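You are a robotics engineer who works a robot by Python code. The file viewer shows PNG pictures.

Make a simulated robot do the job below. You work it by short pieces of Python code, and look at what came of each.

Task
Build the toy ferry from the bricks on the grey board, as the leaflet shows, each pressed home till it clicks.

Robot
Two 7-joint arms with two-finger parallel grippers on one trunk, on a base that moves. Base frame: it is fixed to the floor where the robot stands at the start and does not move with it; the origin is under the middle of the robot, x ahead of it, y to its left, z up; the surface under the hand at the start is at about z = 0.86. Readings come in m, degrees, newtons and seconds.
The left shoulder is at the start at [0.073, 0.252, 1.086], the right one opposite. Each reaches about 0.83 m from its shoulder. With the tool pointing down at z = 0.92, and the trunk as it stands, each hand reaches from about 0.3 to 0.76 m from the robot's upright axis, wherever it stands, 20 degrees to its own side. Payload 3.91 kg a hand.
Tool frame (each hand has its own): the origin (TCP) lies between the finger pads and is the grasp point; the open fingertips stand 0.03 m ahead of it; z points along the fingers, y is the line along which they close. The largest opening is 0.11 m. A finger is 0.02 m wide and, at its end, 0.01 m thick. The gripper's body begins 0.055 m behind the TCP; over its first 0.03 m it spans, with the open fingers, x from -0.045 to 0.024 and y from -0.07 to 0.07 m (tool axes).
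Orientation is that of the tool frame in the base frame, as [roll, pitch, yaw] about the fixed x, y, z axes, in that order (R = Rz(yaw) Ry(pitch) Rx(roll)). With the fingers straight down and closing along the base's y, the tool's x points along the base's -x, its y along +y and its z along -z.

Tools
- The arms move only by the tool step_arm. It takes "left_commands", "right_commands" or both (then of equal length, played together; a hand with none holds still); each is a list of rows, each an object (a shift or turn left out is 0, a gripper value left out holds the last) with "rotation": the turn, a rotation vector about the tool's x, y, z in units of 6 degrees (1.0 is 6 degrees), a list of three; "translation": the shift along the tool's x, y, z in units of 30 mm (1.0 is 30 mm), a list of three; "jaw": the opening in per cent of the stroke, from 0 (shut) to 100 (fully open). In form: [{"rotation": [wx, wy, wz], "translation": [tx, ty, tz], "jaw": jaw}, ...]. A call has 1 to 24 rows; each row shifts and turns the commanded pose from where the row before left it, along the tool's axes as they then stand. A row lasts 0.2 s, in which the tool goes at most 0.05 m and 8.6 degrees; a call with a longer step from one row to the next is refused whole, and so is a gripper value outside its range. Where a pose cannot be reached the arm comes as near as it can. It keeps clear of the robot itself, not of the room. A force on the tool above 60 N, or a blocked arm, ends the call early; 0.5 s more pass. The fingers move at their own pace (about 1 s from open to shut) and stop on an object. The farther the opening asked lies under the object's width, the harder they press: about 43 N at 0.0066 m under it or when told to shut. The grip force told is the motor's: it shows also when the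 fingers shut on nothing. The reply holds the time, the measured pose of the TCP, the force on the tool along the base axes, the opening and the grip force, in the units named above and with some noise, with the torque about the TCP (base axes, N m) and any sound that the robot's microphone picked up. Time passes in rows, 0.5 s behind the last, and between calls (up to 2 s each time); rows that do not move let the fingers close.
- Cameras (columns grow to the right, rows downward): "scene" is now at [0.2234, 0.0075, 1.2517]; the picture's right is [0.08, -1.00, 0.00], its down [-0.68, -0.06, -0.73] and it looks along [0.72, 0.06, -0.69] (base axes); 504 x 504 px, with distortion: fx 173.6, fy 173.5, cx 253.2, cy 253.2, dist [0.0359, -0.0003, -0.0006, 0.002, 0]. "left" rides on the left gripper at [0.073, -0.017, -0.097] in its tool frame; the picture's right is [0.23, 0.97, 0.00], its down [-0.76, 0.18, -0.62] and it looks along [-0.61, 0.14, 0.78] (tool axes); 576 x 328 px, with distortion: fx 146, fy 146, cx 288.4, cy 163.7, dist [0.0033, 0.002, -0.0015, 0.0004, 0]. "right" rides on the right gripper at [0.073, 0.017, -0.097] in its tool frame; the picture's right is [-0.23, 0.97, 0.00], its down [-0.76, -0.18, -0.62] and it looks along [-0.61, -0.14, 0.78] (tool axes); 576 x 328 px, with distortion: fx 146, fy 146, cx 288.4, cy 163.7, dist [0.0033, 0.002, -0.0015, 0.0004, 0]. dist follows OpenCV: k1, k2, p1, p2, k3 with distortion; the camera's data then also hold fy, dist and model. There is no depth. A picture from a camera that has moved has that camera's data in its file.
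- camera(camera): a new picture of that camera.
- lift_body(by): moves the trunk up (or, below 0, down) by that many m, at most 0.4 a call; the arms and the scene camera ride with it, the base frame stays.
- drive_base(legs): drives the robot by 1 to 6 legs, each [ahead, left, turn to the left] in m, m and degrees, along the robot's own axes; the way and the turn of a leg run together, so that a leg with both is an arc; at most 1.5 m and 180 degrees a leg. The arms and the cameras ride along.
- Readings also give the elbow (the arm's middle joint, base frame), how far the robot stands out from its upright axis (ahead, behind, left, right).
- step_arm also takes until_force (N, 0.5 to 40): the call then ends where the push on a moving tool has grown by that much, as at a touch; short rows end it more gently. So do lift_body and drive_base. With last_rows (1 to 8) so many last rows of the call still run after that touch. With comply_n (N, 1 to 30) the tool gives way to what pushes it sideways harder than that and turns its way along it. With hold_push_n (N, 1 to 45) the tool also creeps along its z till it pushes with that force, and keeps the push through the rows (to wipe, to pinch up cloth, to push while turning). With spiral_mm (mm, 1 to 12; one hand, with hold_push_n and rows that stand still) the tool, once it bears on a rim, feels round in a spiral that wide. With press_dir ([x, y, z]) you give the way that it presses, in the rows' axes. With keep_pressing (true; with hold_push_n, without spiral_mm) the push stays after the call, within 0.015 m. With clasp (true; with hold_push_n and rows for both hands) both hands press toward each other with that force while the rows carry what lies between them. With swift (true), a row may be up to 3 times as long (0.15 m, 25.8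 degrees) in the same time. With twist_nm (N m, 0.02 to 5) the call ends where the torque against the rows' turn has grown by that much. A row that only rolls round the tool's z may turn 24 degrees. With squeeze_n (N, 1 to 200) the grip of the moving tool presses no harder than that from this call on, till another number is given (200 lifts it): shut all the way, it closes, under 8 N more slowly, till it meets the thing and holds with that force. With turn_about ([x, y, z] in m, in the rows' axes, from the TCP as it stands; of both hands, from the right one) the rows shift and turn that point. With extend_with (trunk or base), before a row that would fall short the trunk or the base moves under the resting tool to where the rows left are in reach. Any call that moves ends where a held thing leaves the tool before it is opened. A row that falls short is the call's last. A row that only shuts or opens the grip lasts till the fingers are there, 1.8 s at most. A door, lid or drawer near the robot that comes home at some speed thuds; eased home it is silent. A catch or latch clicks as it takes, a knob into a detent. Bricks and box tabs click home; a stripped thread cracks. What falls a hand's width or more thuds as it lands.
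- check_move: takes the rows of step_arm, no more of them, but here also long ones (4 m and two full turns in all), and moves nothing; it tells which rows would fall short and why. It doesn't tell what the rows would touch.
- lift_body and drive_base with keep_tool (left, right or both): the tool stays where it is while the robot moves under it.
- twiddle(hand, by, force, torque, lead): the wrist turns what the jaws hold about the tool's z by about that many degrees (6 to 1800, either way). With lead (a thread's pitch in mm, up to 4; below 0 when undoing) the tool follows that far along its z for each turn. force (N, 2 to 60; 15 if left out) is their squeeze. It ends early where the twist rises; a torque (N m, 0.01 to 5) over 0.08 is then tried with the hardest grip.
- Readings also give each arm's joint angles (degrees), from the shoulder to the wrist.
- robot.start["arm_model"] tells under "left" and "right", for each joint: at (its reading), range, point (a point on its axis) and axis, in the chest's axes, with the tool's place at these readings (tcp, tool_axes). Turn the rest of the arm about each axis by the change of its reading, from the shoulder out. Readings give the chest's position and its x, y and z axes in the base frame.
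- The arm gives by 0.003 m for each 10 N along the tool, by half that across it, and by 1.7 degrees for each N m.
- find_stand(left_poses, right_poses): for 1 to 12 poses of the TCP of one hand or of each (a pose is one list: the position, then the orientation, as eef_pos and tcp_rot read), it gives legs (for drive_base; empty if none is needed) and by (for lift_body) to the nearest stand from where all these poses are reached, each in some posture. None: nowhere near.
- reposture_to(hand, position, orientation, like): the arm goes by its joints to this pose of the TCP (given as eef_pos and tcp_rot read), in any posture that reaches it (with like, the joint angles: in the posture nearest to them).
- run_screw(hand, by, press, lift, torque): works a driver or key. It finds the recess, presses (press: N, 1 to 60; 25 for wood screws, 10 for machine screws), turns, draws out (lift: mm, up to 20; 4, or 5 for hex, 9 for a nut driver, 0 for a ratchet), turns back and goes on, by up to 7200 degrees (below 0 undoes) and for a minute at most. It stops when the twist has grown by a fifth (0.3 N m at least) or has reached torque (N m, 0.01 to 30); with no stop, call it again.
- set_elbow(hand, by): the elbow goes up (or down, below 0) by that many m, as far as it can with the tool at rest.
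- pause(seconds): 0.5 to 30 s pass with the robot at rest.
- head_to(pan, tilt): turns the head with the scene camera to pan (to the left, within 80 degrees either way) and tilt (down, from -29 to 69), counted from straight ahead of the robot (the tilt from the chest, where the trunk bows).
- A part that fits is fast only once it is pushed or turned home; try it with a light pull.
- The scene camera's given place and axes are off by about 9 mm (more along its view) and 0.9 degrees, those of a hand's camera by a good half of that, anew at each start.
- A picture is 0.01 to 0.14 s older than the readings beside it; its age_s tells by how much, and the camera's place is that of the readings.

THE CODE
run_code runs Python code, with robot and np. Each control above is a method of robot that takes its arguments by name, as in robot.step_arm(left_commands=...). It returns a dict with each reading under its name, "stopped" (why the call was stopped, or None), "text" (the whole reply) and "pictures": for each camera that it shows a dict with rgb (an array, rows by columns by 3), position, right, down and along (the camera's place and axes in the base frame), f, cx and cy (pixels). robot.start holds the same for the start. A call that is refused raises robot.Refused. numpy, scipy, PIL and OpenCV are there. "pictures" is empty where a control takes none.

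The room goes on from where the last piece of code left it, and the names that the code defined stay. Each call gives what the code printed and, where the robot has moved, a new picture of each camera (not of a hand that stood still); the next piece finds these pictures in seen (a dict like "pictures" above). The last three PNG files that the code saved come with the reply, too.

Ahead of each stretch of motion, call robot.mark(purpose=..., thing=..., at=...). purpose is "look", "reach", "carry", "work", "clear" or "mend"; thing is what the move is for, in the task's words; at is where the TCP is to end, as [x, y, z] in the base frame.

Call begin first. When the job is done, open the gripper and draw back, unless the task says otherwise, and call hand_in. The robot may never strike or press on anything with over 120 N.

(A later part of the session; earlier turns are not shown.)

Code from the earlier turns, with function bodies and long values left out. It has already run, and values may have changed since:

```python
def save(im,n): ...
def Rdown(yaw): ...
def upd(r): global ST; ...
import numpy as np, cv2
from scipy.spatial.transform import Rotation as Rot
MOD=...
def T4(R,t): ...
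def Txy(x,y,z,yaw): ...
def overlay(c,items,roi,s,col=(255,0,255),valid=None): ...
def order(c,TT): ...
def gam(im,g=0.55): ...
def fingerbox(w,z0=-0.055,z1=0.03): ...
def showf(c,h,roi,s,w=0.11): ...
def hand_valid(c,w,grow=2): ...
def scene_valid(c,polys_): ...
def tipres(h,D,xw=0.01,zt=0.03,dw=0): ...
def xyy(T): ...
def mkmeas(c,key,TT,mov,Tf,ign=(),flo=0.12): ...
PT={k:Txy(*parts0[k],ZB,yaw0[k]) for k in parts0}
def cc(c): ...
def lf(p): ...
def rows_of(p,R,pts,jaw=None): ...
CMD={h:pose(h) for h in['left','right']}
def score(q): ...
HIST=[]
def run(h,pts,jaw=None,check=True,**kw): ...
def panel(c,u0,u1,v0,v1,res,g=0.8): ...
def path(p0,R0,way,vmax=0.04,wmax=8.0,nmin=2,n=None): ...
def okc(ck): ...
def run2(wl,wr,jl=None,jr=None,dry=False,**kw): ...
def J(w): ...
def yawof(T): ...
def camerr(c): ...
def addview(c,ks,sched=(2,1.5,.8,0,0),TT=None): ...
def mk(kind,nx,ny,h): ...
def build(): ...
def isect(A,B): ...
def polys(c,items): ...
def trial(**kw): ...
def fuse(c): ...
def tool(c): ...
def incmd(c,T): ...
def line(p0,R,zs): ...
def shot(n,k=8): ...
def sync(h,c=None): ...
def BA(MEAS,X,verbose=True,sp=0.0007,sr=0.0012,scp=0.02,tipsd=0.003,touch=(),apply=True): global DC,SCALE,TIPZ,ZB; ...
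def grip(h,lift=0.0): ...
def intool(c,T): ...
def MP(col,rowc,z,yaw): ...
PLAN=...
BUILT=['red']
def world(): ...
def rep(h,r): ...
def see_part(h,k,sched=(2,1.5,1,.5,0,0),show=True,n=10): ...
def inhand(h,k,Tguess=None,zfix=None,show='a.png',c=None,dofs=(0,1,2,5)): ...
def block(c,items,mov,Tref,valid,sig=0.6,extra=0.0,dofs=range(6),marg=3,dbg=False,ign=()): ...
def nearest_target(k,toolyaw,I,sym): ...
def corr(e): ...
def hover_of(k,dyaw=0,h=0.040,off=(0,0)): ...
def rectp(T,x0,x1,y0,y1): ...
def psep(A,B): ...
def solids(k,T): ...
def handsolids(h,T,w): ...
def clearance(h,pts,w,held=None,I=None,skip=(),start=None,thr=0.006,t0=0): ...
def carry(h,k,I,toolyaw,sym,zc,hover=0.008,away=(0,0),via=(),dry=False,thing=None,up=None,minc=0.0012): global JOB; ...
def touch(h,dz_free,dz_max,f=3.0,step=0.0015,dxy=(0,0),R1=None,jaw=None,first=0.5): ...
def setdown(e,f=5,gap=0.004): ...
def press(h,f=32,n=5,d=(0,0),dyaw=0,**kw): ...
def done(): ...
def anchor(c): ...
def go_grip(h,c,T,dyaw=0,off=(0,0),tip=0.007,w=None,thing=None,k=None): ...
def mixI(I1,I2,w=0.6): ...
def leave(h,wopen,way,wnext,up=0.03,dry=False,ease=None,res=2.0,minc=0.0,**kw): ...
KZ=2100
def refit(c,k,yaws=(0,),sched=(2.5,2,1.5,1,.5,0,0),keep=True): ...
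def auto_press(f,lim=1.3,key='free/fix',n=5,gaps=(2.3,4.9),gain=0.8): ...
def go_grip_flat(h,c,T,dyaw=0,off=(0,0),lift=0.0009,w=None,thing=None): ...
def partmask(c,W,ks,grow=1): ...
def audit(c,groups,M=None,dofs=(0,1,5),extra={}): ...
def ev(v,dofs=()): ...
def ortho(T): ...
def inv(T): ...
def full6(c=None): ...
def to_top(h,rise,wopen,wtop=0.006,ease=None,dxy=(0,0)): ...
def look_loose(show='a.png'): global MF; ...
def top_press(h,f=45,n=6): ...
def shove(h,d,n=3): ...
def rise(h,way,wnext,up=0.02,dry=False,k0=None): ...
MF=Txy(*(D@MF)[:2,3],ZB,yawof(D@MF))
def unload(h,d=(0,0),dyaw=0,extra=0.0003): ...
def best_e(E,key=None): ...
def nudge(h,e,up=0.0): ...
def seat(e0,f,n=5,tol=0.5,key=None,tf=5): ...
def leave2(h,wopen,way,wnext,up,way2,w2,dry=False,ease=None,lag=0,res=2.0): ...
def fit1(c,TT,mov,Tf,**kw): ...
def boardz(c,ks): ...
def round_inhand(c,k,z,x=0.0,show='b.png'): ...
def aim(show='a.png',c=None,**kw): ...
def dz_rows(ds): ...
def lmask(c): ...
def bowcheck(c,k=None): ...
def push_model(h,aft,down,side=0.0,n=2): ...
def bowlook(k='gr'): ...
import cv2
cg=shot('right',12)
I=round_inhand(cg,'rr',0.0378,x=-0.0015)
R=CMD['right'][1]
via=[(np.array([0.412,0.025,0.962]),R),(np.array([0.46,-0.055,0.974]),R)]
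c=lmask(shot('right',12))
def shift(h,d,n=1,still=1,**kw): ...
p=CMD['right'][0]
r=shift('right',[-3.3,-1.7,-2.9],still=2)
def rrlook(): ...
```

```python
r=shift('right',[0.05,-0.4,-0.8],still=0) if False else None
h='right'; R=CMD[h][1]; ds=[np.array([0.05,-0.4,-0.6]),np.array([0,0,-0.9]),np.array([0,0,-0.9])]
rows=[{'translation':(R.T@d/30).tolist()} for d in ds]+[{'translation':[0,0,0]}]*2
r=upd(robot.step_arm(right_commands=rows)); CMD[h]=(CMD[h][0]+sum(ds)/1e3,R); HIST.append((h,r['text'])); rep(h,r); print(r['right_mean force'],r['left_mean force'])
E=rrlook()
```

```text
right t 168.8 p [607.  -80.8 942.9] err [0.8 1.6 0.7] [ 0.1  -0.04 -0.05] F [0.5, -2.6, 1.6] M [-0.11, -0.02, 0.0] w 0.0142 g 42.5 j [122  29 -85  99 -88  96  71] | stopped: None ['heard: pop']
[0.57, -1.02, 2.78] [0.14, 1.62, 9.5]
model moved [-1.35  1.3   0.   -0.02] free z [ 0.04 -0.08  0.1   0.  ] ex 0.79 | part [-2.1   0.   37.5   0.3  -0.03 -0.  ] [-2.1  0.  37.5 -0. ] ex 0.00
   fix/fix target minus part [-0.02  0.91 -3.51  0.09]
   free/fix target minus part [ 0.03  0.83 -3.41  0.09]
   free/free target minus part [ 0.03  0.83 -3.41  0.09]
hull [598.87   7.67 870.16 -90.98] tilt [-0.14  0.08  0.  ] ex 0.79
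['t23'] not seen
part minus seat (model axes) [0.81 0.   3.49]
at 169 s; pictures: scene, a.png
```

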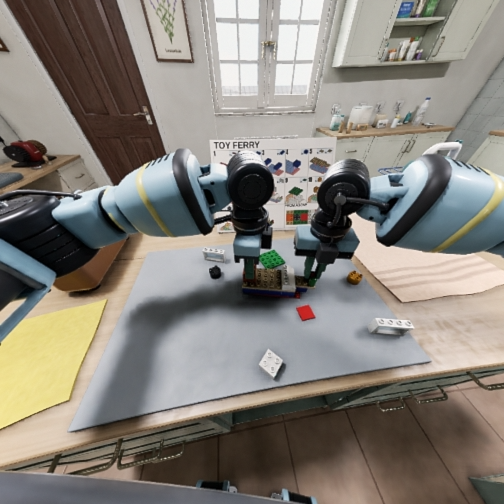

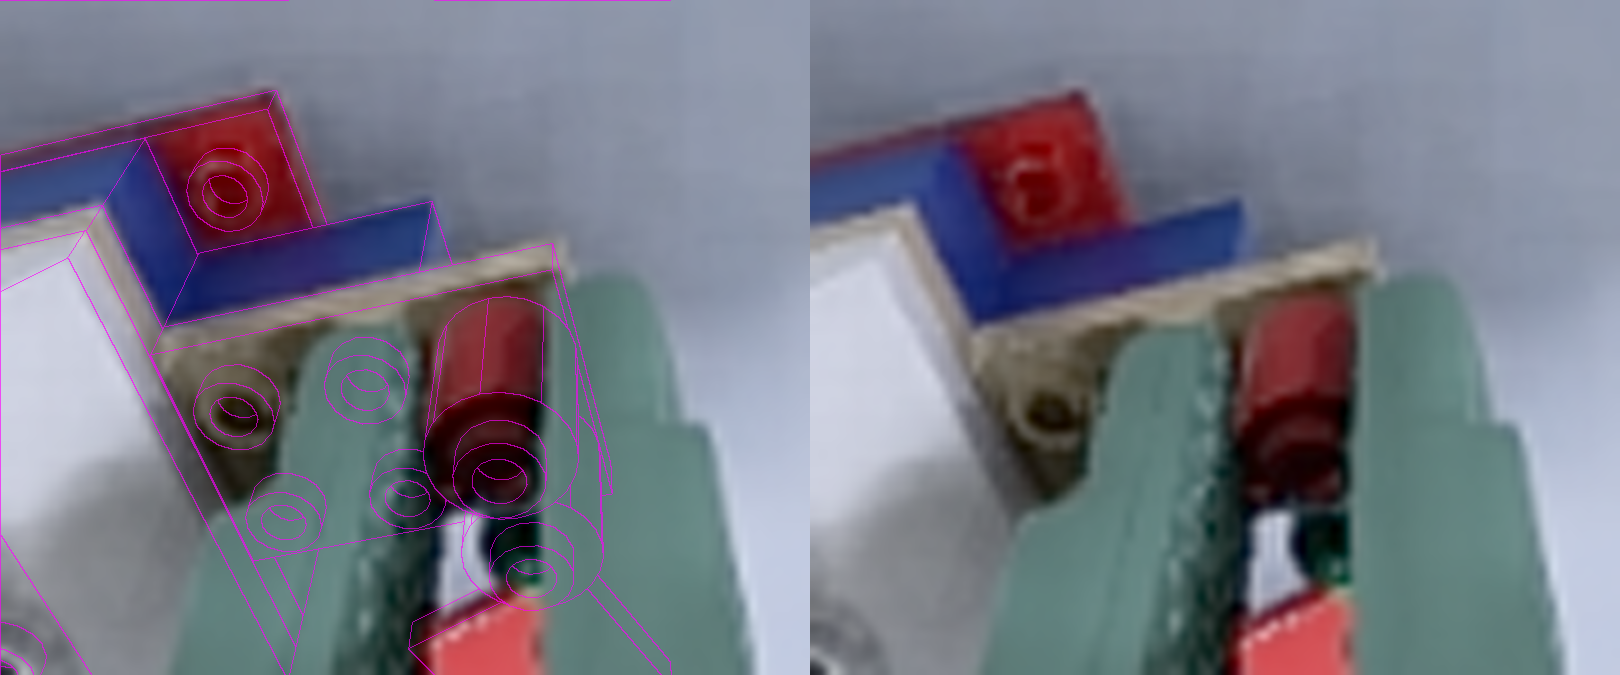

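```python
p=CMD['right'][0]; robot.mark(purpose='mend',thing='red round 1x1 brick and the bow',at=[p[0],p[1]+0.001,0.9395])
r=shift('right',[0,0.45,-0.8],n=1,still=0) if False else None
r=shift('right',[0,0.9,-1.6],n=2,still=2)
E=rrlook()
```

```text
right t 169.7 p [608.4 -82.6 941.2] err [ 2.2 -1.1  0.6] [-0.   -0.13 -0.05] F [0.5, -2.5, 4.1] M [-0.12, -0.04, 0.0] w 0.0142 g 43.6 j [122  29 -85  99 -88  96  71] | stopped: None []
   mean [0.48, -2.45, 4.02] other hand F [0.4, 0.9, 10.3]
model moved [ 0.33 -0.77  0.   -0.  ] free z [-0.04  0.09 -0.1  -0.01] ex 0.78 | part [-2.1   0.   37.5   0.3  -0.03 -0.  ] [-2.1  0.  37.5 -0. ] ex 0.00
   fix/fix target minus part [ 0.09  0.94 -2.36  0.13]
   free/fix target minus part [ 0.04  1.03 -2.46  0.12]
   free/free target minus part [ 0.04  1.03 -2.46  0.12]
hull [599.12   7.02 869.9  -90.97] tilt [-0.06 -0.05 -0.  ] ex 0.78
['t23'] not seen
part minus seat (model axes) [1.03 0.01 2.39]
at 170 s; pictures: scene, a.png
```

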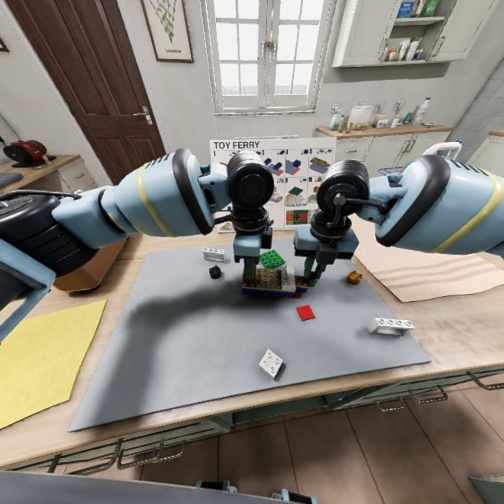

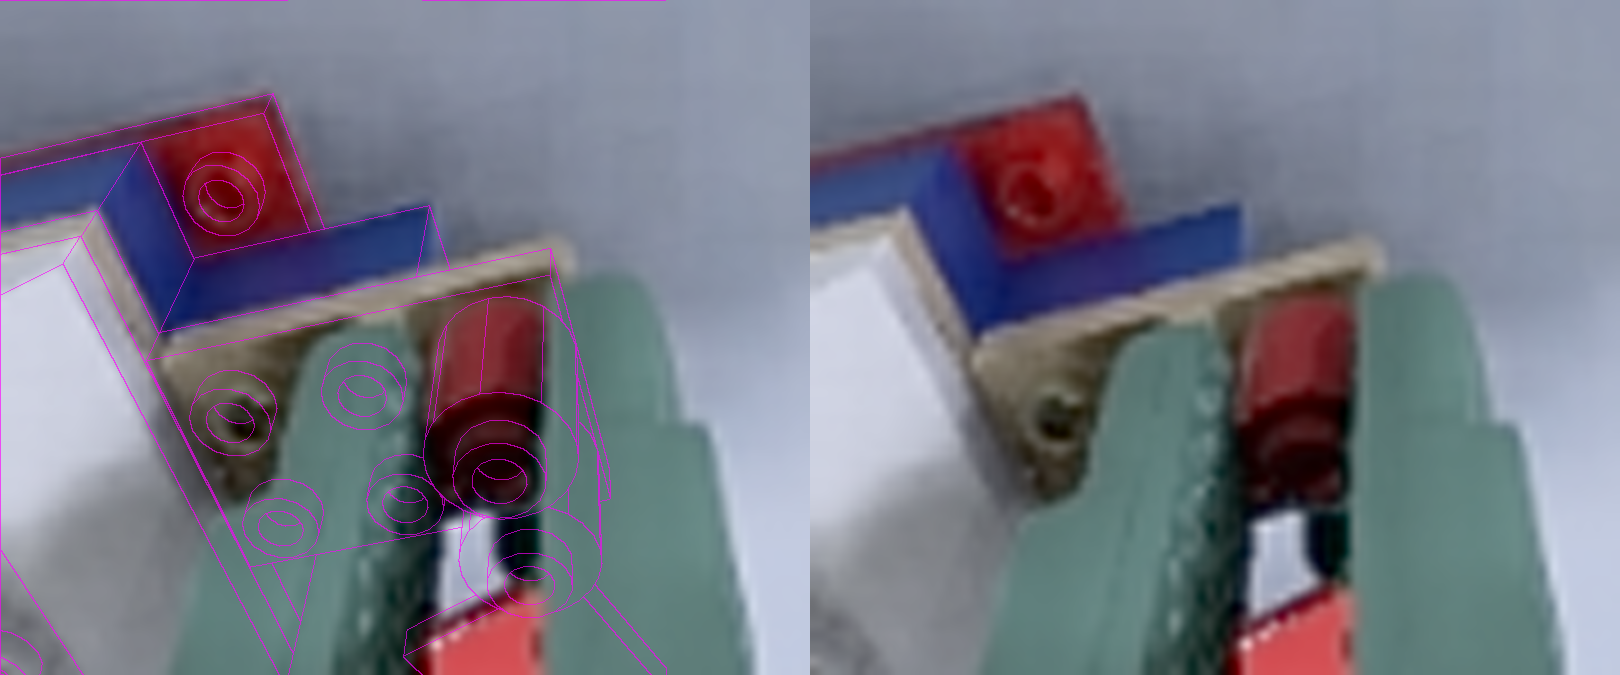

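```python
def bowtilt(c,k='rr',show=True):
    W=world(); bow=[q for q in('t23','b22','gr','rr') if q in BUILT]; body=[q for q in BUILT if q not in bow]
    if k: W[k]=tool(c)@JOB['I']
    D,b=fit1(c,W,BUILT,MF,sched=(1.5,1,.5,0)); M=D@MF; W.update({q:M@PLAN[q] for q in BUILT})
    c2=dict(c); c2['valid']=c['valid']&partmask(c,W,body); D,b=fit1(c2,W,BUILT,M,dofs=range(6),sched=(.5,0,0,0,0)); M=D@M; W.update({q:M@PLAN[q] for q in BUILT})
    piv=M@Txy(0.064,0,0.0064,0); out=[]
    for th0 in(0,2,4):
        D0=piv@T4(Rot.from_euler('y',th0,degrees=True).as_matrix(),[0,0,0])@inv(piv); W2=dict(W); W2.update({q:D0@W[q] for q in bow})
        c2['valid']=c['valid']&cv2.dilate(partmask(c,W2,bow),np.ones((3,3),np.uint8)); D,b=fit1(c2,W2,bow,D0@piv,dofs=(4,),sched=(1,.7,.5,0,0,0))
        if D is None: continue
        Dt=D@D0; th=Rot.from_matrix((inv(piv)@Dt@piv)[:3,:3]).as_rotvec(degrees=True); out.append((b['ex'],th[1],Dt))
    print('bow tilt',[(round(o[0],2),round(o[1],2)) for o in out]); Dt=max(out,key=lambda o:o[0])[2]; W.update({q:Dt@W[q] for q in bow})
    if k: print('part minus nominal seat',np.round(((inv(M)@W[k])[:3,3]-JOB['Tp'][:3,3])*1e3,2),'minus tilted seat',np.round(((inv(Dt@M)@W[k])[:3,3]-JOB['Tp'][:3,3])*1e3,2))
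    if show:
        c3=dict(c); c3['rgb']=gam(c['rgb'],0.6); roi=(232,112,305,178)
        save(np.hstack([overlay(c3,order(c,W),roi,11),overlay(c3,[],roi,11)]),'a.png')
    return W
W=bowtilt(lmask(shot('right',20)))
```

```text
bow tilt [(np.float64(0.88), np.float64(4.86)), (np.float64(0.88), np.float64(4.86)), (np.float64(0.89), np.float64(4.85))]
part minus nominal seat [1.08 0.04 2.49] minus tilted seat [-1.38  0.04  4.51]
at 170 s; pictures: a.png
```

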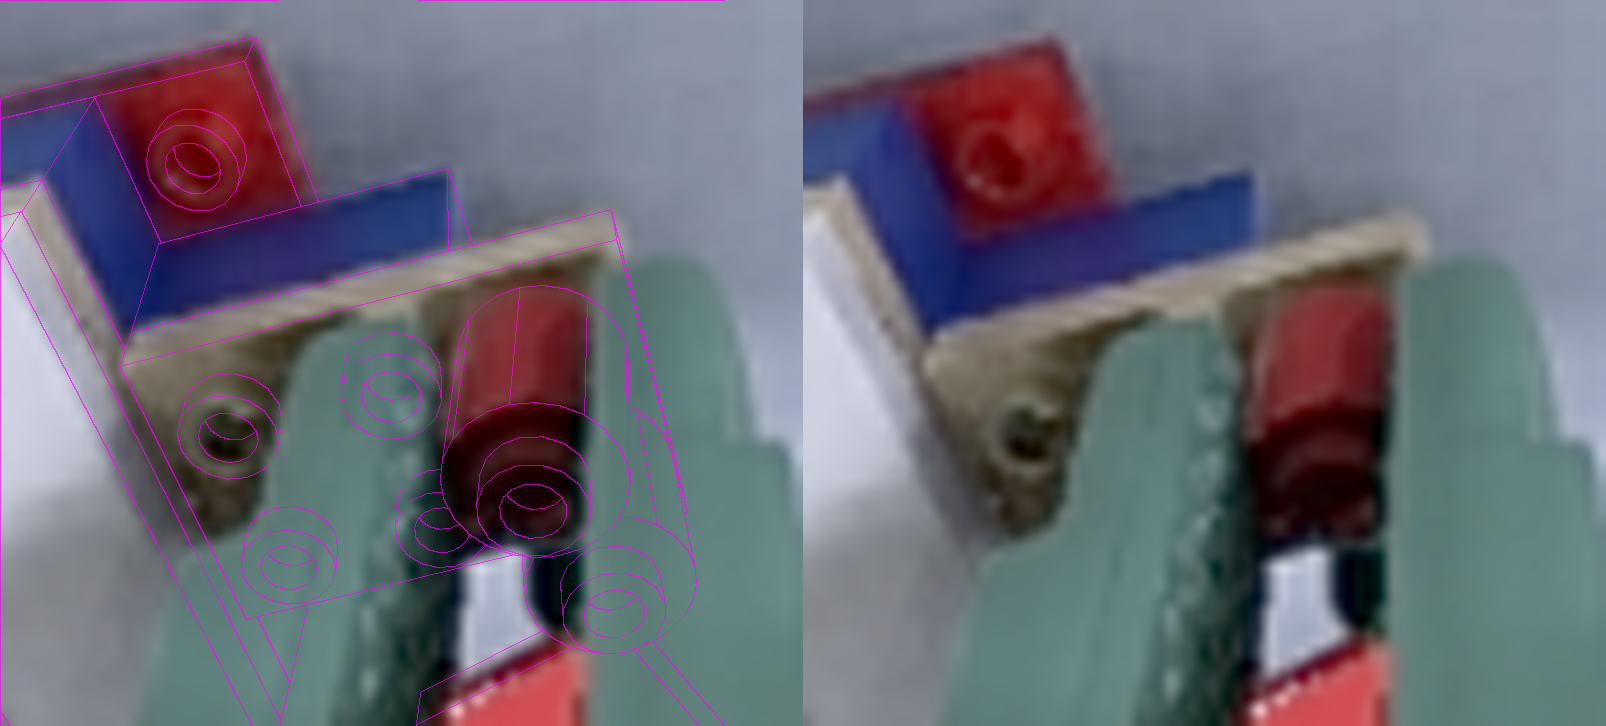

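```python
def steps(h,ds,still=2,**kw):
    R=CMD[h][1]; ds=[np.array(d,float) for d in ds]
    rows=[{'translation':(R.T@d/30).tolist()} for d in ds]+[{'translation':[0,0,0]}]*still
    r=upd(robot.step_arm(**{h+'_commands':rows},**kw)); CMD[h]=(CMD[h][0]+sum(ds)/1e3,R); HIST.append((h,r['text'])); rep(h,r)
    o='left' if h=='right' else 'right'; print('   mean',r.get(h+'_mean force'),'other hand F',r.get(o+'_mean force',r[o+'_ft_force'])); return r
r=steps('right',[[0,-0.6,1.6],[0,-0.9,1.6]])
W=bowtilt(lmask(shot('right',20)))
```

```text
right t 170.6 p [607.4 -81.3 942.4] err [ 1.2  1.7 -1.4] [ 0.4  -0.04  0.05] F [0.9, 0.1, 0.2] M [-0.02, 0.03, -0.02] w 0.0142 g 43.2 j [122  29 -85  99 -88  96  71] | stopped: None []
   mean [0.06, 0.1, 0.24] other hand F [0.3, 0.69, 9.3]
bow tilt [(np.float64(0.87), np.float64(4.85)), (np.float64(0.88), np.float64(4.83)), (np.float64(0.88), np.float64(4.8))]
part minus nominal seat [ 0.6  -0.55  3.66] minus tilted seat [-1.94 -0.55  5.61]
at 171 s; pictures: scene, a.png
```

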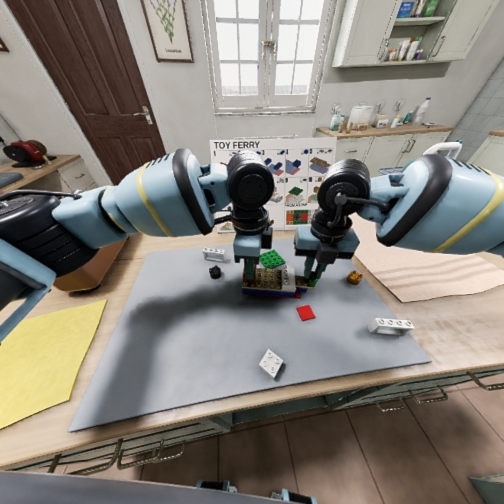

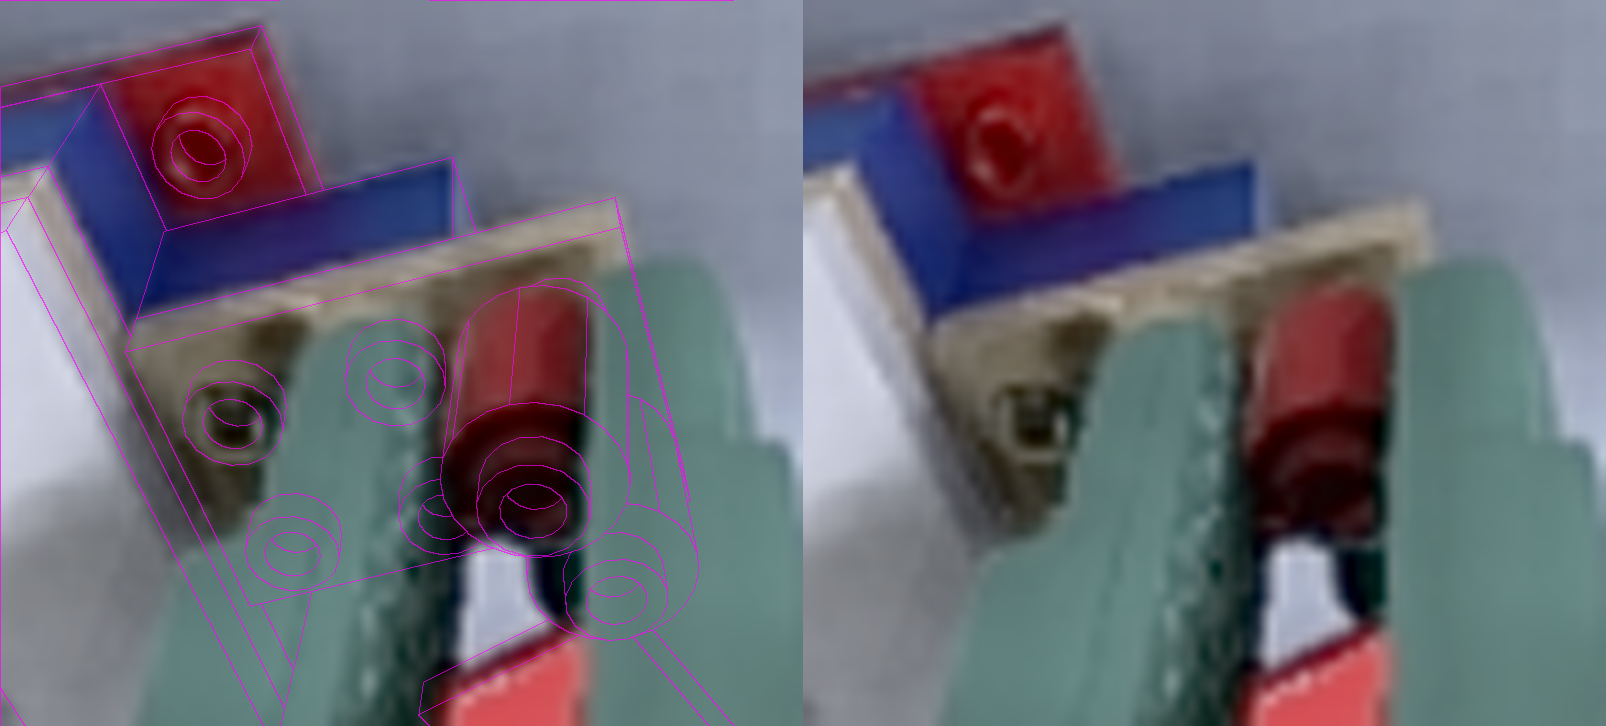

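```python
def lean_pose(h,deg,d,pose0=None):
    """turn about the held part's foot round the model's y axis, and shift along the model's axes (mm)"""
    p,R=pose0 or CMD[h]; foot=p+R@JOB['I'][:3,3]; Q=Rot.from_rotvec(MF[:3,1]*np.radians(deg)).as_matrix()
    return foot+MF[:3,:3]@np.array(d)/1e3+Q@(p-foot),Q@R
def goto(h,pts,still=2,**kw):
    rows=rows_of(*CMD[h],pts)+[{'translation':[0,0,0]}]*still
    r=upd(robot.step_arm(**{h+'_commands':rows},**kw)); CMD[h]=pts[-1]; HIST.append((h,r['text'])); rep(h,r)
    o='left' if h=='right' else 'right'; print('   mean',r.get(h+'_mean force'),'other hand F',r.get(o+'_mean force',r[o+'_ft_force'])); return r
r=goto('right',[lean_pose('right',1.8,[0.9,0.1,-0.1]),lean_pose('right',3.6,[1.75,0.2,-0.5])],still=1)
W=bowtilt(lmask(shot('right',20)))
```

```text
right t 171.6 p [608.4 -86.6 942.4] err [ 2.1  0.5 -0.9] [0.31 0.26 0.05] F [-1.2, -1.5, 0.6] M [0.02, 0.0, 0.01] w 0.0142 g 42.7 j [120  32 -83 100 -87  93  70] | stopped: None []
   mean None other hand F [-0.5, 1.1, 10.0]
bow tilt [(np.float64(0.86), np.float64(5.09)), (np.float64(0.86), np.float64(5.08)), (np.float64(0.86), np.float64(5.07))]
part minus nominal seat [2.62 0.17 4.22] minus tilted seat [-0.12  0.17  6.45]
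at 172 s; pictures: scene, right, a.png
```

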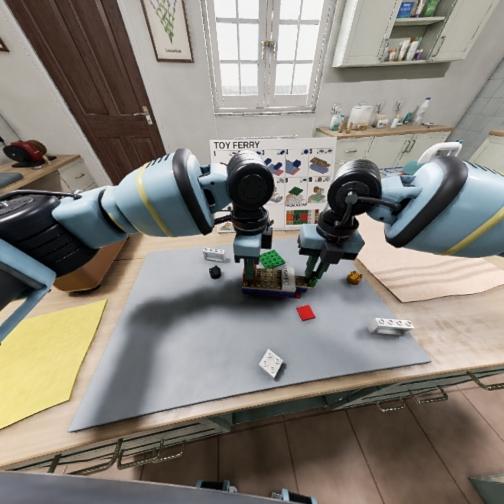

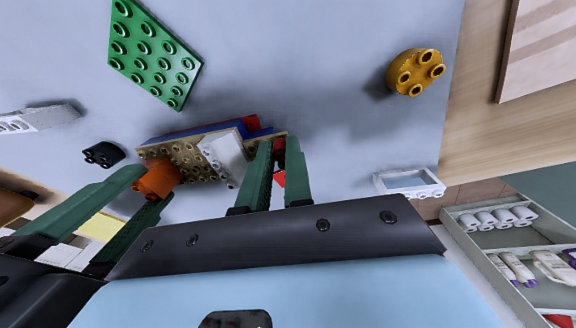

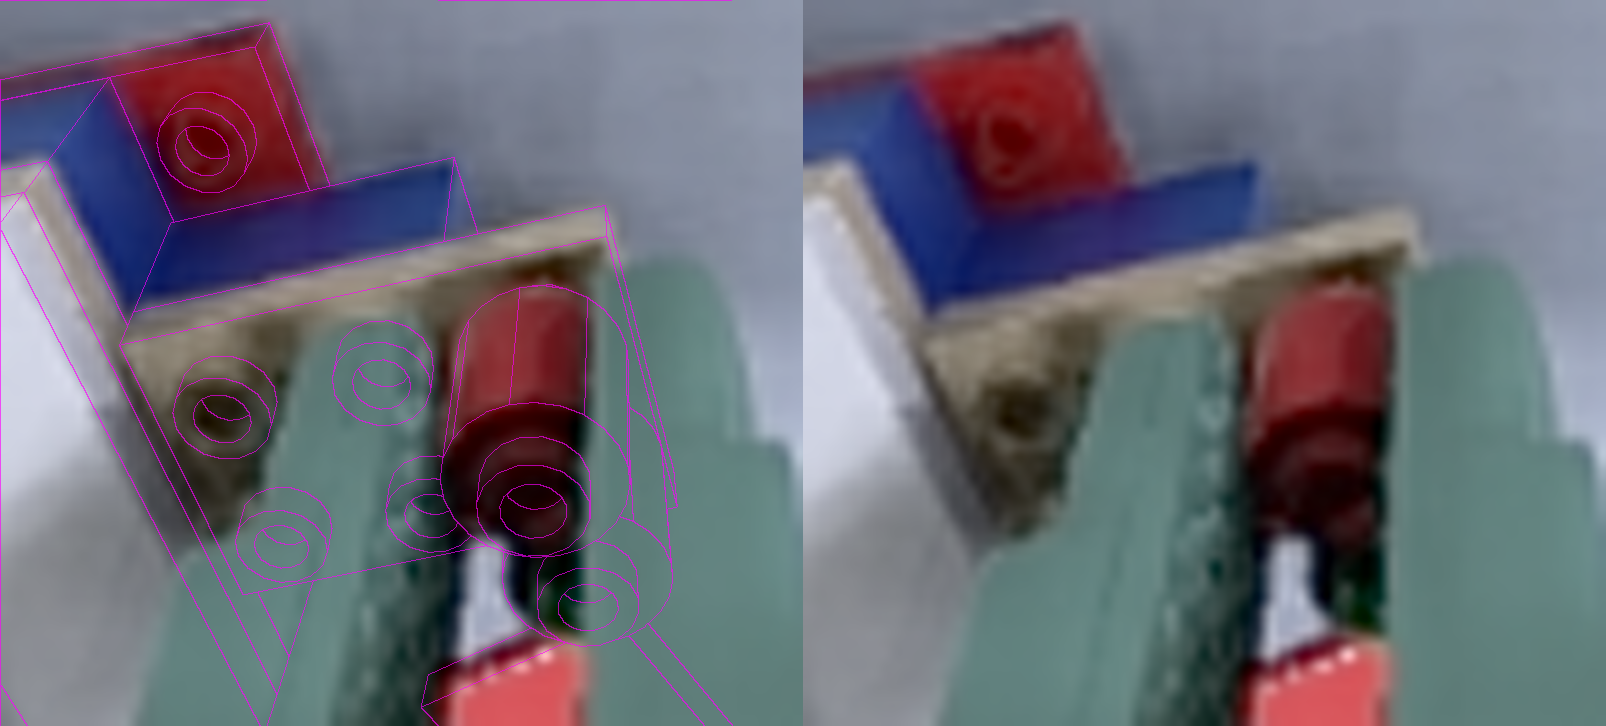

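```python
r=goto('right',[lean_pose('right',0,[-0.1,0.25,-0.9]),lean_pose('right',0,[-0.2,0.25,-1.7])],still=3)
W=bowtilt(lmask(shot('right',20)))
```

```text
right t 172.7 p [608.3 -85.8 941.9] err [1.7 1.1 0.3] [0.31 0.26 0.05] F [-0.1, -0.6, -0.2] M [0.0, -0.02, -0.04] w 0.0142 g 42.6 j [120  32 -84 100 -87  93  70] | stopped: None []
   mean [0.72, -0.36, 0.18] other hand F [-0.12, 1.11, 9.85]
bow tilt [(np.float64(0.87), np.float64(4.94)), (np.float64(0.87), np.float64(4.93)), (np.float64(0.86), np.float64(4.93))]
part minus nominal seat [2.6  0.09 1.88] minus tilted seat [0.14 0.09 4.06]
at 173 s; pictures: scene, a.png
```

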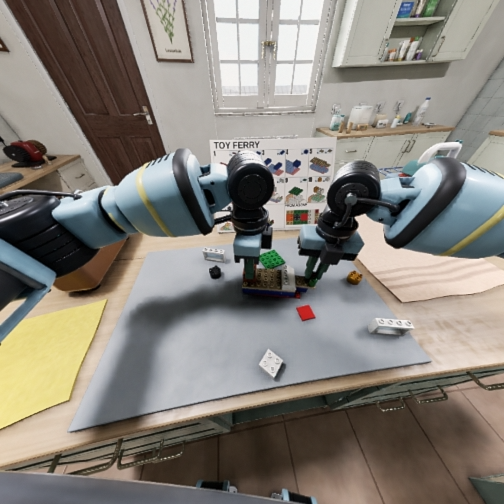

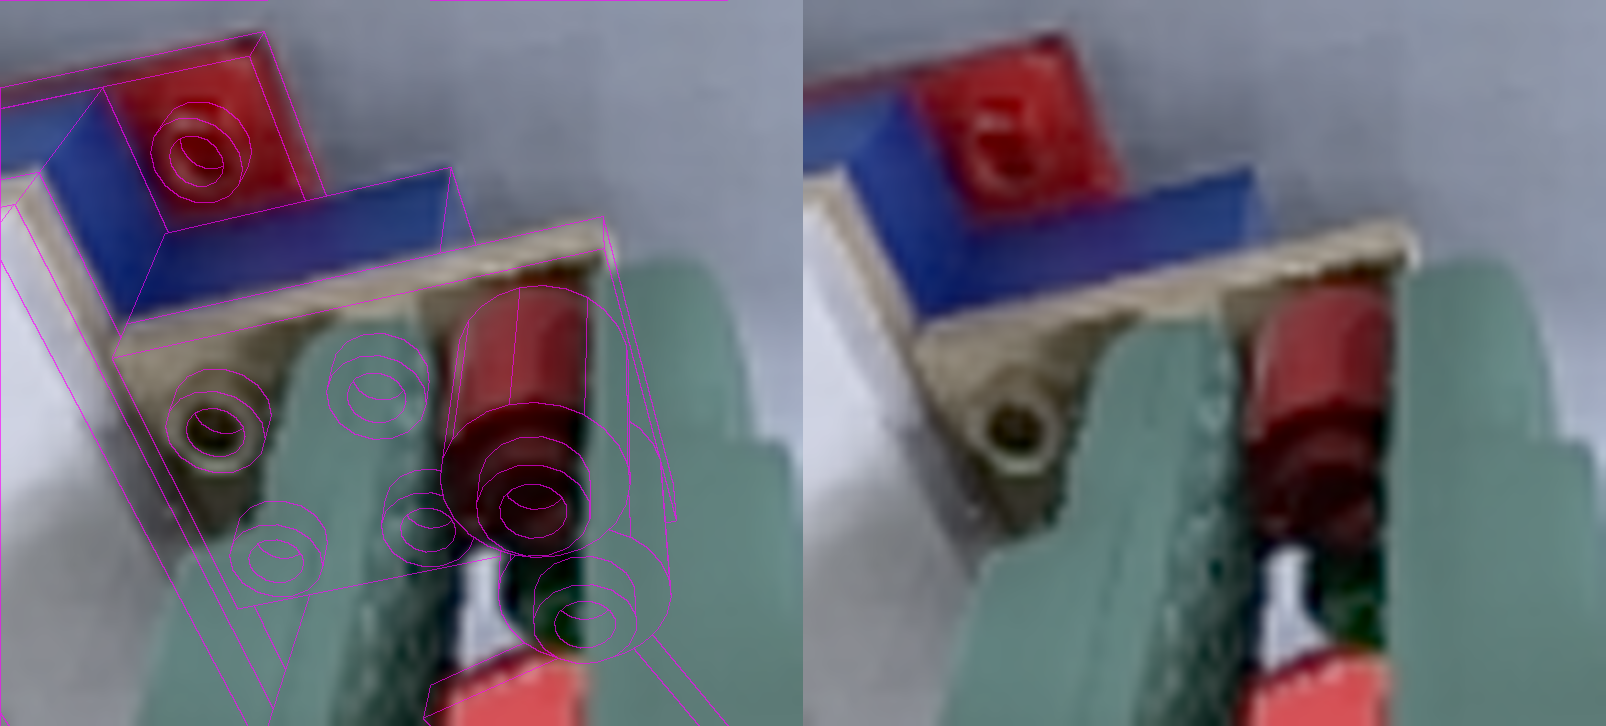

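```python
r=goto('right',[lean_pose('right',0,[-0.15,0.1,-0.6]),lean_pose('right',0,[-0.6,0.1,-1.1])],still=4)
W=bowtilt(lmask(shot('right',20)))
```

```text
right t 174.0 p [608.3 -85.8 941.4] err [1.6 0.5 0.9] [0.2  0.16 0.05] F [1.7, -1.1, 1.8] M [-0.02, -0.03, 0.0] w 0.0142 g 43.2 j [120  32 -84 100 -88  93  70] | stopped: None []
   mean [1.07, -0.77, 1.48] other hand F [0.4, 1.32, 9.93]
bow tilt [(np.float64(0.87), np.float64(5.48)), (np.float64(0.87), np.float64(5.46)), (np.float64(0.87), np.float64(5.47))]
part minus nominal seat [2.75 0.24 1.59] minus tilted seat [0.03 0.24 4.03]
at 174 s; pictures: scene, a.png
```

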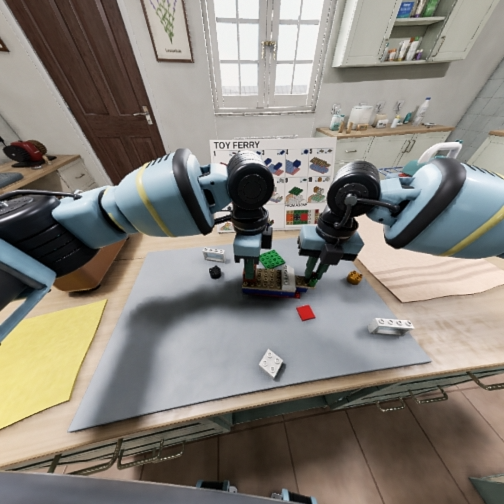

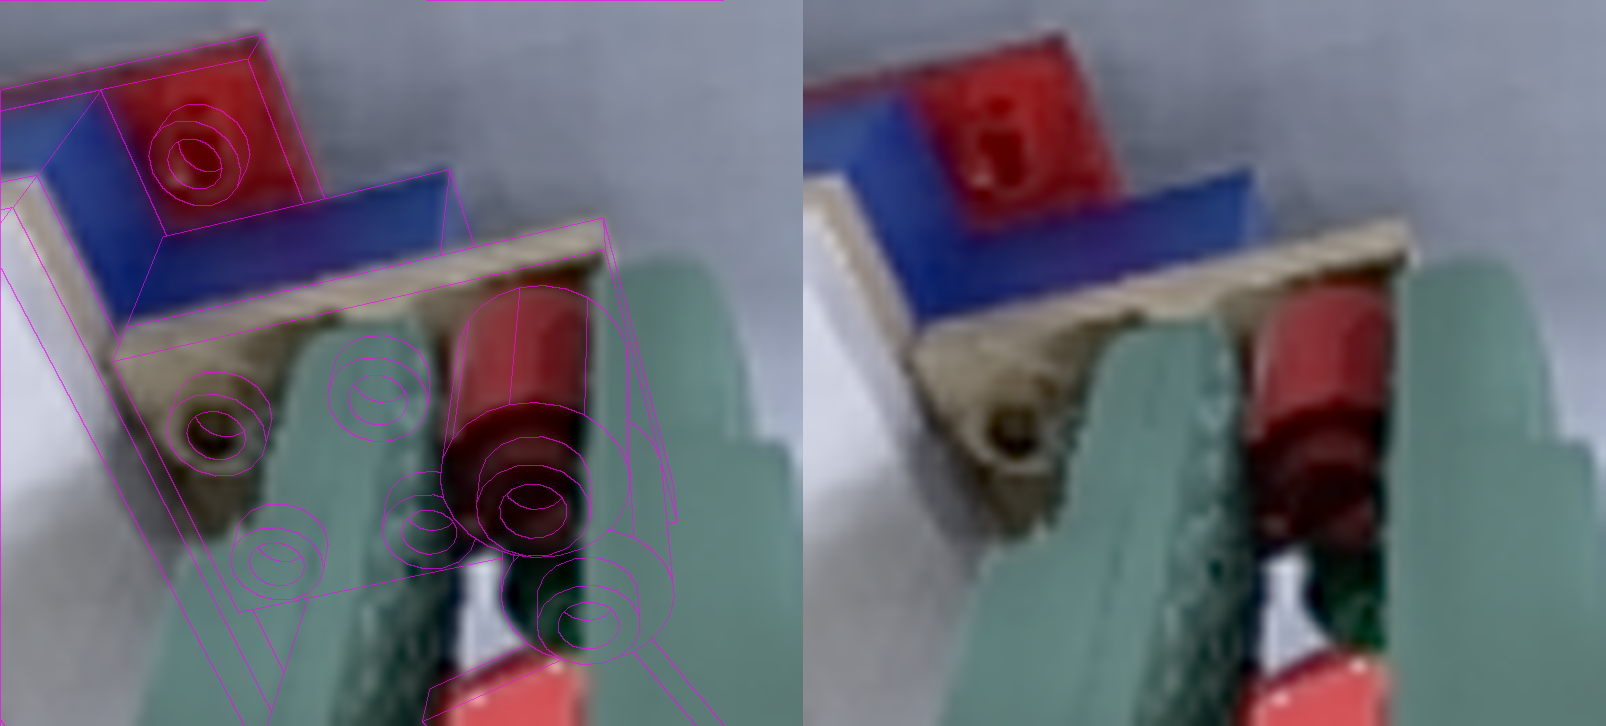

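```python
r=goto('right',[lean_pose('right',0,[-0.9,0.3,-0.3]),lean_pose('right',0,[-1.8,0.5,-0.8])],still=4)
W=bowtilt(lmask(shot('right',20)))
```

```text
right t 175.3 p [608.6 -85.8 939.1] err [ 1.4 -1.3 -0.6] [-0.19  0.27  0.05] F [-0.6, -3.9, 3.7] M [-0.16, 0.02, 0.0] w 0.0142 g 42.8 j [120  31 -84 100 -88  93  70] | stopped: None []
   mean [-0.85, -4.5, 3.65] other hand F [0.37, 1.7, 9.8]
bow tilt [(np.float64(0.85), np.float64(5.22)), (np.float64(0.85), np.float64(5.22)), (np.float64(0.85), np.float64(5.21))]
part minus nominal seat [2.34 0.38 1.02] minus tilted seat [-0.19  0.38  3.3 ]
at 175 s; pictures: scene, a.png
```

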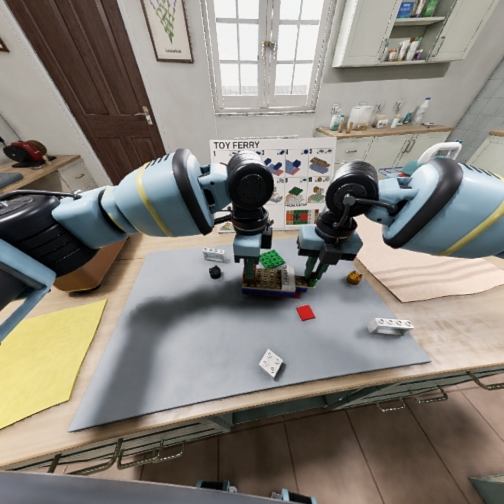

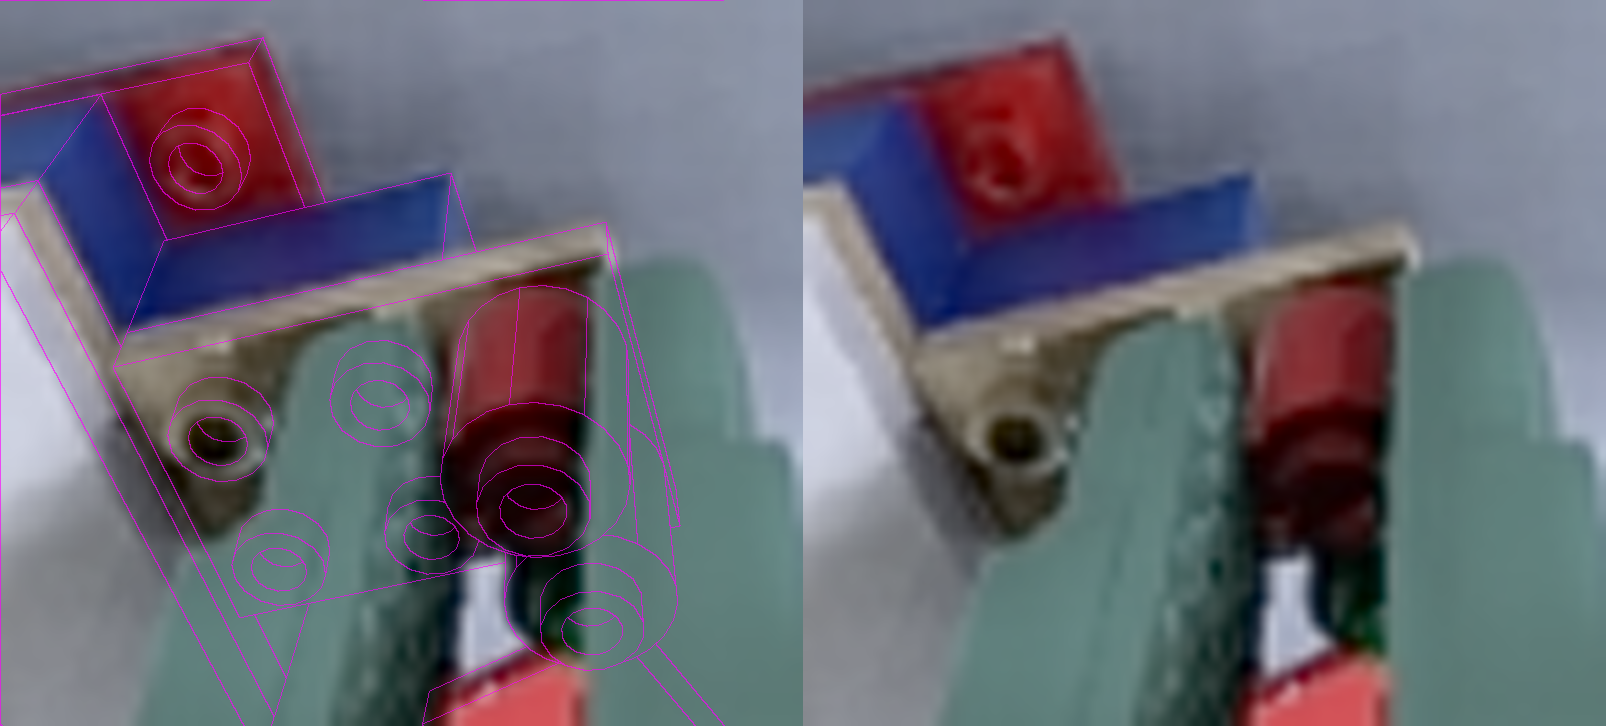

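```python
P0=CMD['right']
r=goto('right',[lean_pose('right',-3.6*f,np.array([-3.0,-0.3,-1.6])*f,P0) for f in(1/3,2/3,1)],still=4)
W=bowtilt(lmask(shot('right',20)))
```

```text
right t 176.8 p [608.7 -80.5 940. ] err [ 1.7 -1.3  1.9] [ 0.   -0.03  0.15] F [0.1, -5.6, 5.0] M [-0.16, 0.03, 0.02] w 0.0142 g 43.0 j [121  29 -85  99 -88  96  71] | stopped: None ['heard: click, click']
   mean [-0.01, -6.01, 4.12] other hand F [-0.01, 2.58, 9.71]
bow tilt [(np.float64(0.87), np.float64(0.23)), (np.float64(0.88), np.float64(0.49)), (np.float64(0.88), np.float64(0.5))]
part minus nominal seat [-0.08  0.65  0.33] minus tilted seat [-0.3   0.65  0.53]
at 177 s; pictures: scene, right, a.png
```

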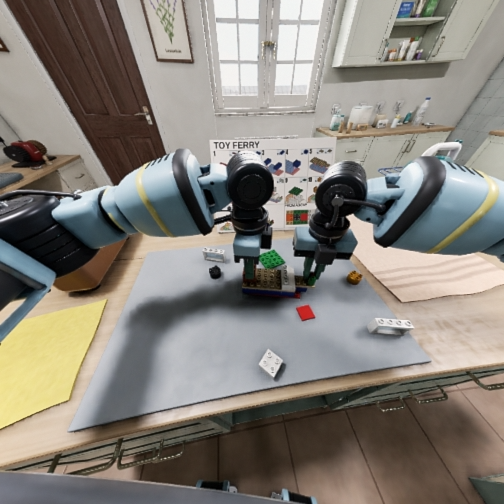

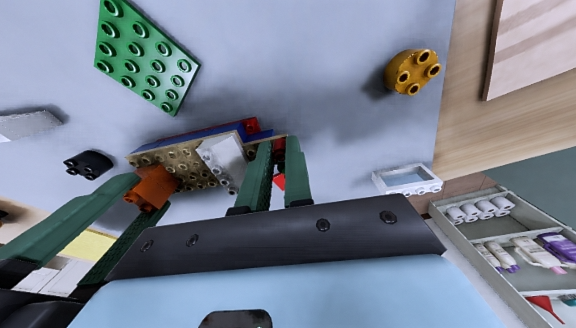

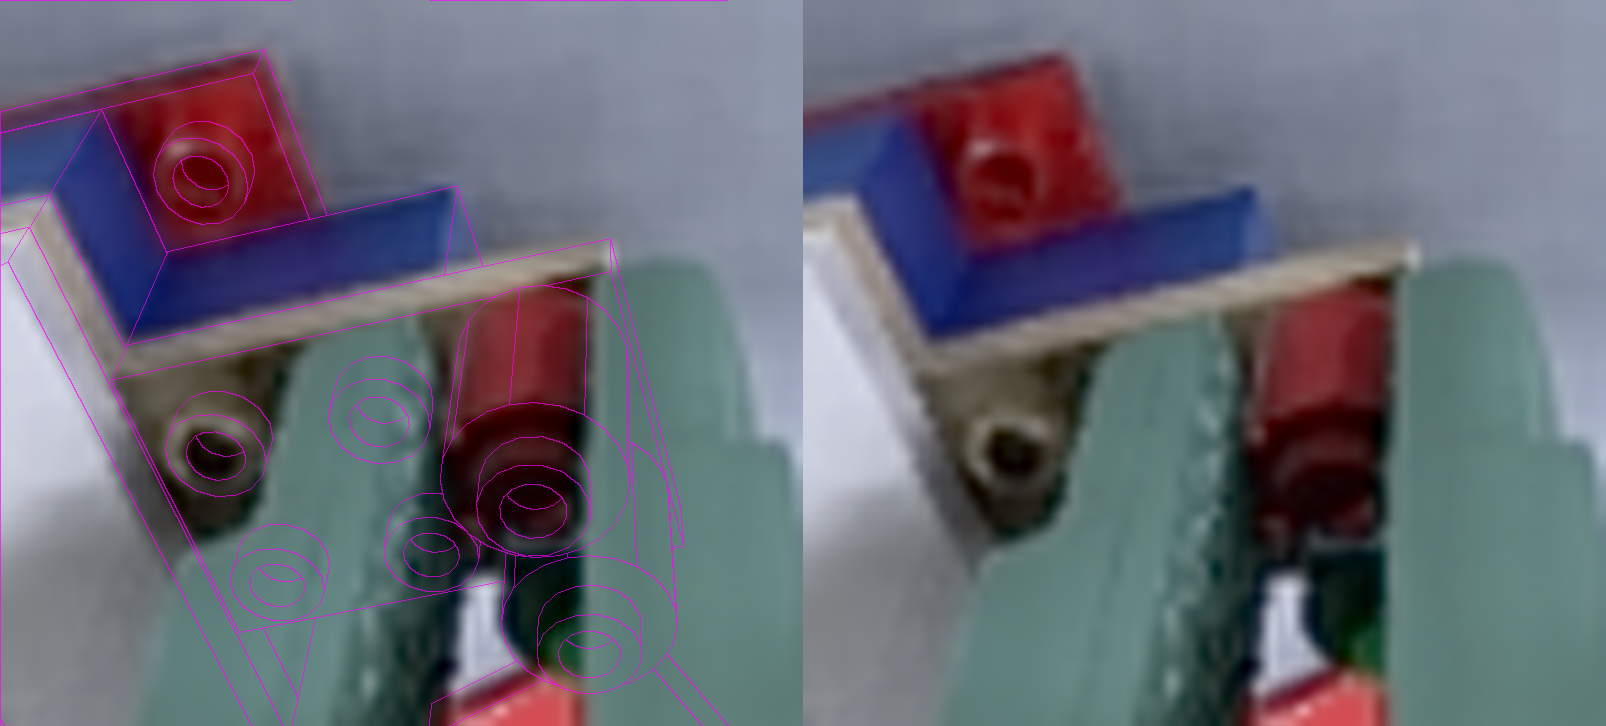

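```python
JOB['c']=lmask(shot('right',8)); 
if 'rr' not in BUILT:
    PLAN['rr']=JOB['Tp']; BUILT.append('rr'); PT.pop('rr',None)
pR,RR=CMD['right']; dR=MF[:3,:3]@np.array([1.9,0,2.2])/1e3; pR1=pR+dR
cl=shot('left',8); pL=tool(cl)[:3,3]; RL=CMD['left'][1]; FL=9.7; ease=(FL-2.5)/KZ
print('L cmd',CMD['left'][0],'L tool',pL,'R cmd',pR,tool(JOB['c'])[:3,3])
pL0=pL-[0,0,2.5/KZ]
hvA=hover_of('wA',0,h=0.056); hvB=hover_of('wB',0,h=0.056)
wR=[(pR1+[0,0,0.026],RR,0.022),(np.array([0.56,-0.15,0.975]),Rdown(40)),(hvB[0],hvB[1],0.03)]
wL=[(pL0+[0,0,0.03],RL,0.022),(np.array([0.66,0.155,0.98]),Rdown(85)),(hvA[0],hvA[1],0.025)]
n=max(len(path(pR1,RR,wR)),len(path(pL0,RL,wL))); ptsR=path(pR1,RR,wR,n=n); ptsL=path(pL0,RL,wL,n=len(path(pL0,RL,wL))+2); ptsL+= [ptsL[-1]]*(n-len(ptsL))
kR=next(i for i,(q,_) in enumerate(ptsR) if q[2]-pR1[2]>0.022)+1; wsR=([0.024]*kR+[0.04]*n)[:n]; wsL=[0.044]*n
print(n,clearance('right',ptsR,wsR,start=(pR1,RR),thr=0.006),clearance('left',ptsL,wsL,start=(pL0,RL),thr=0.006))
Z={'translation':[0,0,0]}
rowsR=[{'translation':(RR.T@dR/0.03).tolist()},Z,Z,{'jaw':J(0.024)}]+rows_of(pR1,RR,ptsR,[J(w) for w in wsR])
rowsL=[Z,{'translation':[0,0,-ease*0.7/0.03]},{'translation':[0,0,-ease*0.3/0.03]},{'jaw':J(0.044)}]+rows_of(pL0,RL,ptsL,[J(w) for w in wsL])
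print(len(rowsR),robot.check_move(left_commands=rowsL,right_commands=rowsR)['text'])
print(MOD['wA'].keys(), [f[2] for f in MOD['wA']['F']])
```

```text
L cmd [0.5983 0.0688 0.955 ] L tool [0.6005 0.0684 0.9533] R cmd [ 0.607  -0.0792  0.9381] [ 0.6085 -0.0802  0.9398]
14 {('tip', 'rr'): (np.float64(4.1), 0), ('tip', 'gr'): (np.float64(4.3), 1)} {('tip', 'o22'): (np.float64(5.8), 0), ('tip', 'os'): (np.float64(3.1), 2)}
18 every row is in reach
dict_keys(['F', 'S', 'V', 'idx', 'h', 'a', 'b', 'kind', 'N', 'P0']) ['s0', 's1', 's2', 's3', 'top']
at 177 s; pictures: scene
```

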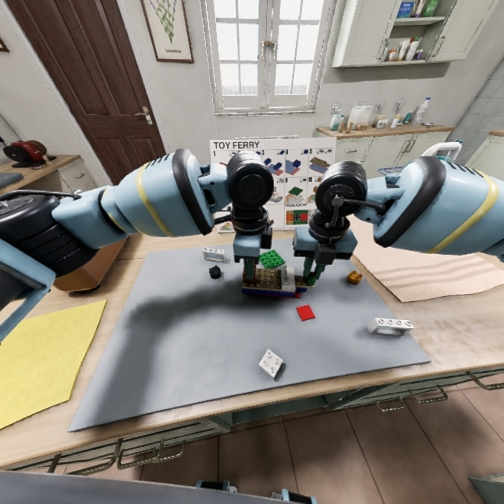

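```python
robot.mark(purpose='reach',thing='the two white windows',at=hvB[0].tolist())
r=upd(robot.step_arm(left_commands=rowsL,right_commands=rowsR)); CMD['left']=ptsL[-1]; CMD['right']=ptsR[-1]; HIST.append(('both',r['text'])); rep('left',r); rep('right',r)
cA,TA,TA2=see_part('left','wA'); import shutil; shutil.copy('a.png','b.png')
cB,TB,TB2=see_part('right','wB')
from PIL import Image
save(np.array(Image.open('b.png')),'b.png')
```

```text
left t 181.0 p [683.5 183.7 957.6] err [-0.2 -1.4  2. ] [ 0.01  0.1  -0.11] F [0.2, 0.4, 0.2] M [-0.01, -0.01, 0.03] w 0.0447 g 0.1 j [122  28 -83  82  90 -98 -43] | stopped: None []
right t 181.0 p [ 506.  -223.5  953.4] err [ 1.4  0.6 -2.2] [0.6  0.11 0.43] F [0.1, -0.1, 0.6] M [-0.01, 0.0, -0.01] w 0.0402 g 0.1 j [118  60 -77 127 -84  99 -23] | stopped: None []
wA moved [0.6 0.2 0.  0.1] free z [-0.   0.2  0.5 -0. ] rms 5.1 5.0 in tool [ 1.63  0.4  87.31 -0.05 -0.06  0.21] cmd err [ 0.1 -1.3  1.8]
wB moved [-1.1  0.2  0.   0.5] free z [-0.2 -0.5 -1.   0.1] rms 5.7 5.6 in tool [-1.73 -2.73 83.02 -0.06  0.58  0.11] cmd err [ 1.7  1.1 -2.5]
at 181 s; pictures: scene, right, left, a.png, b.png
```

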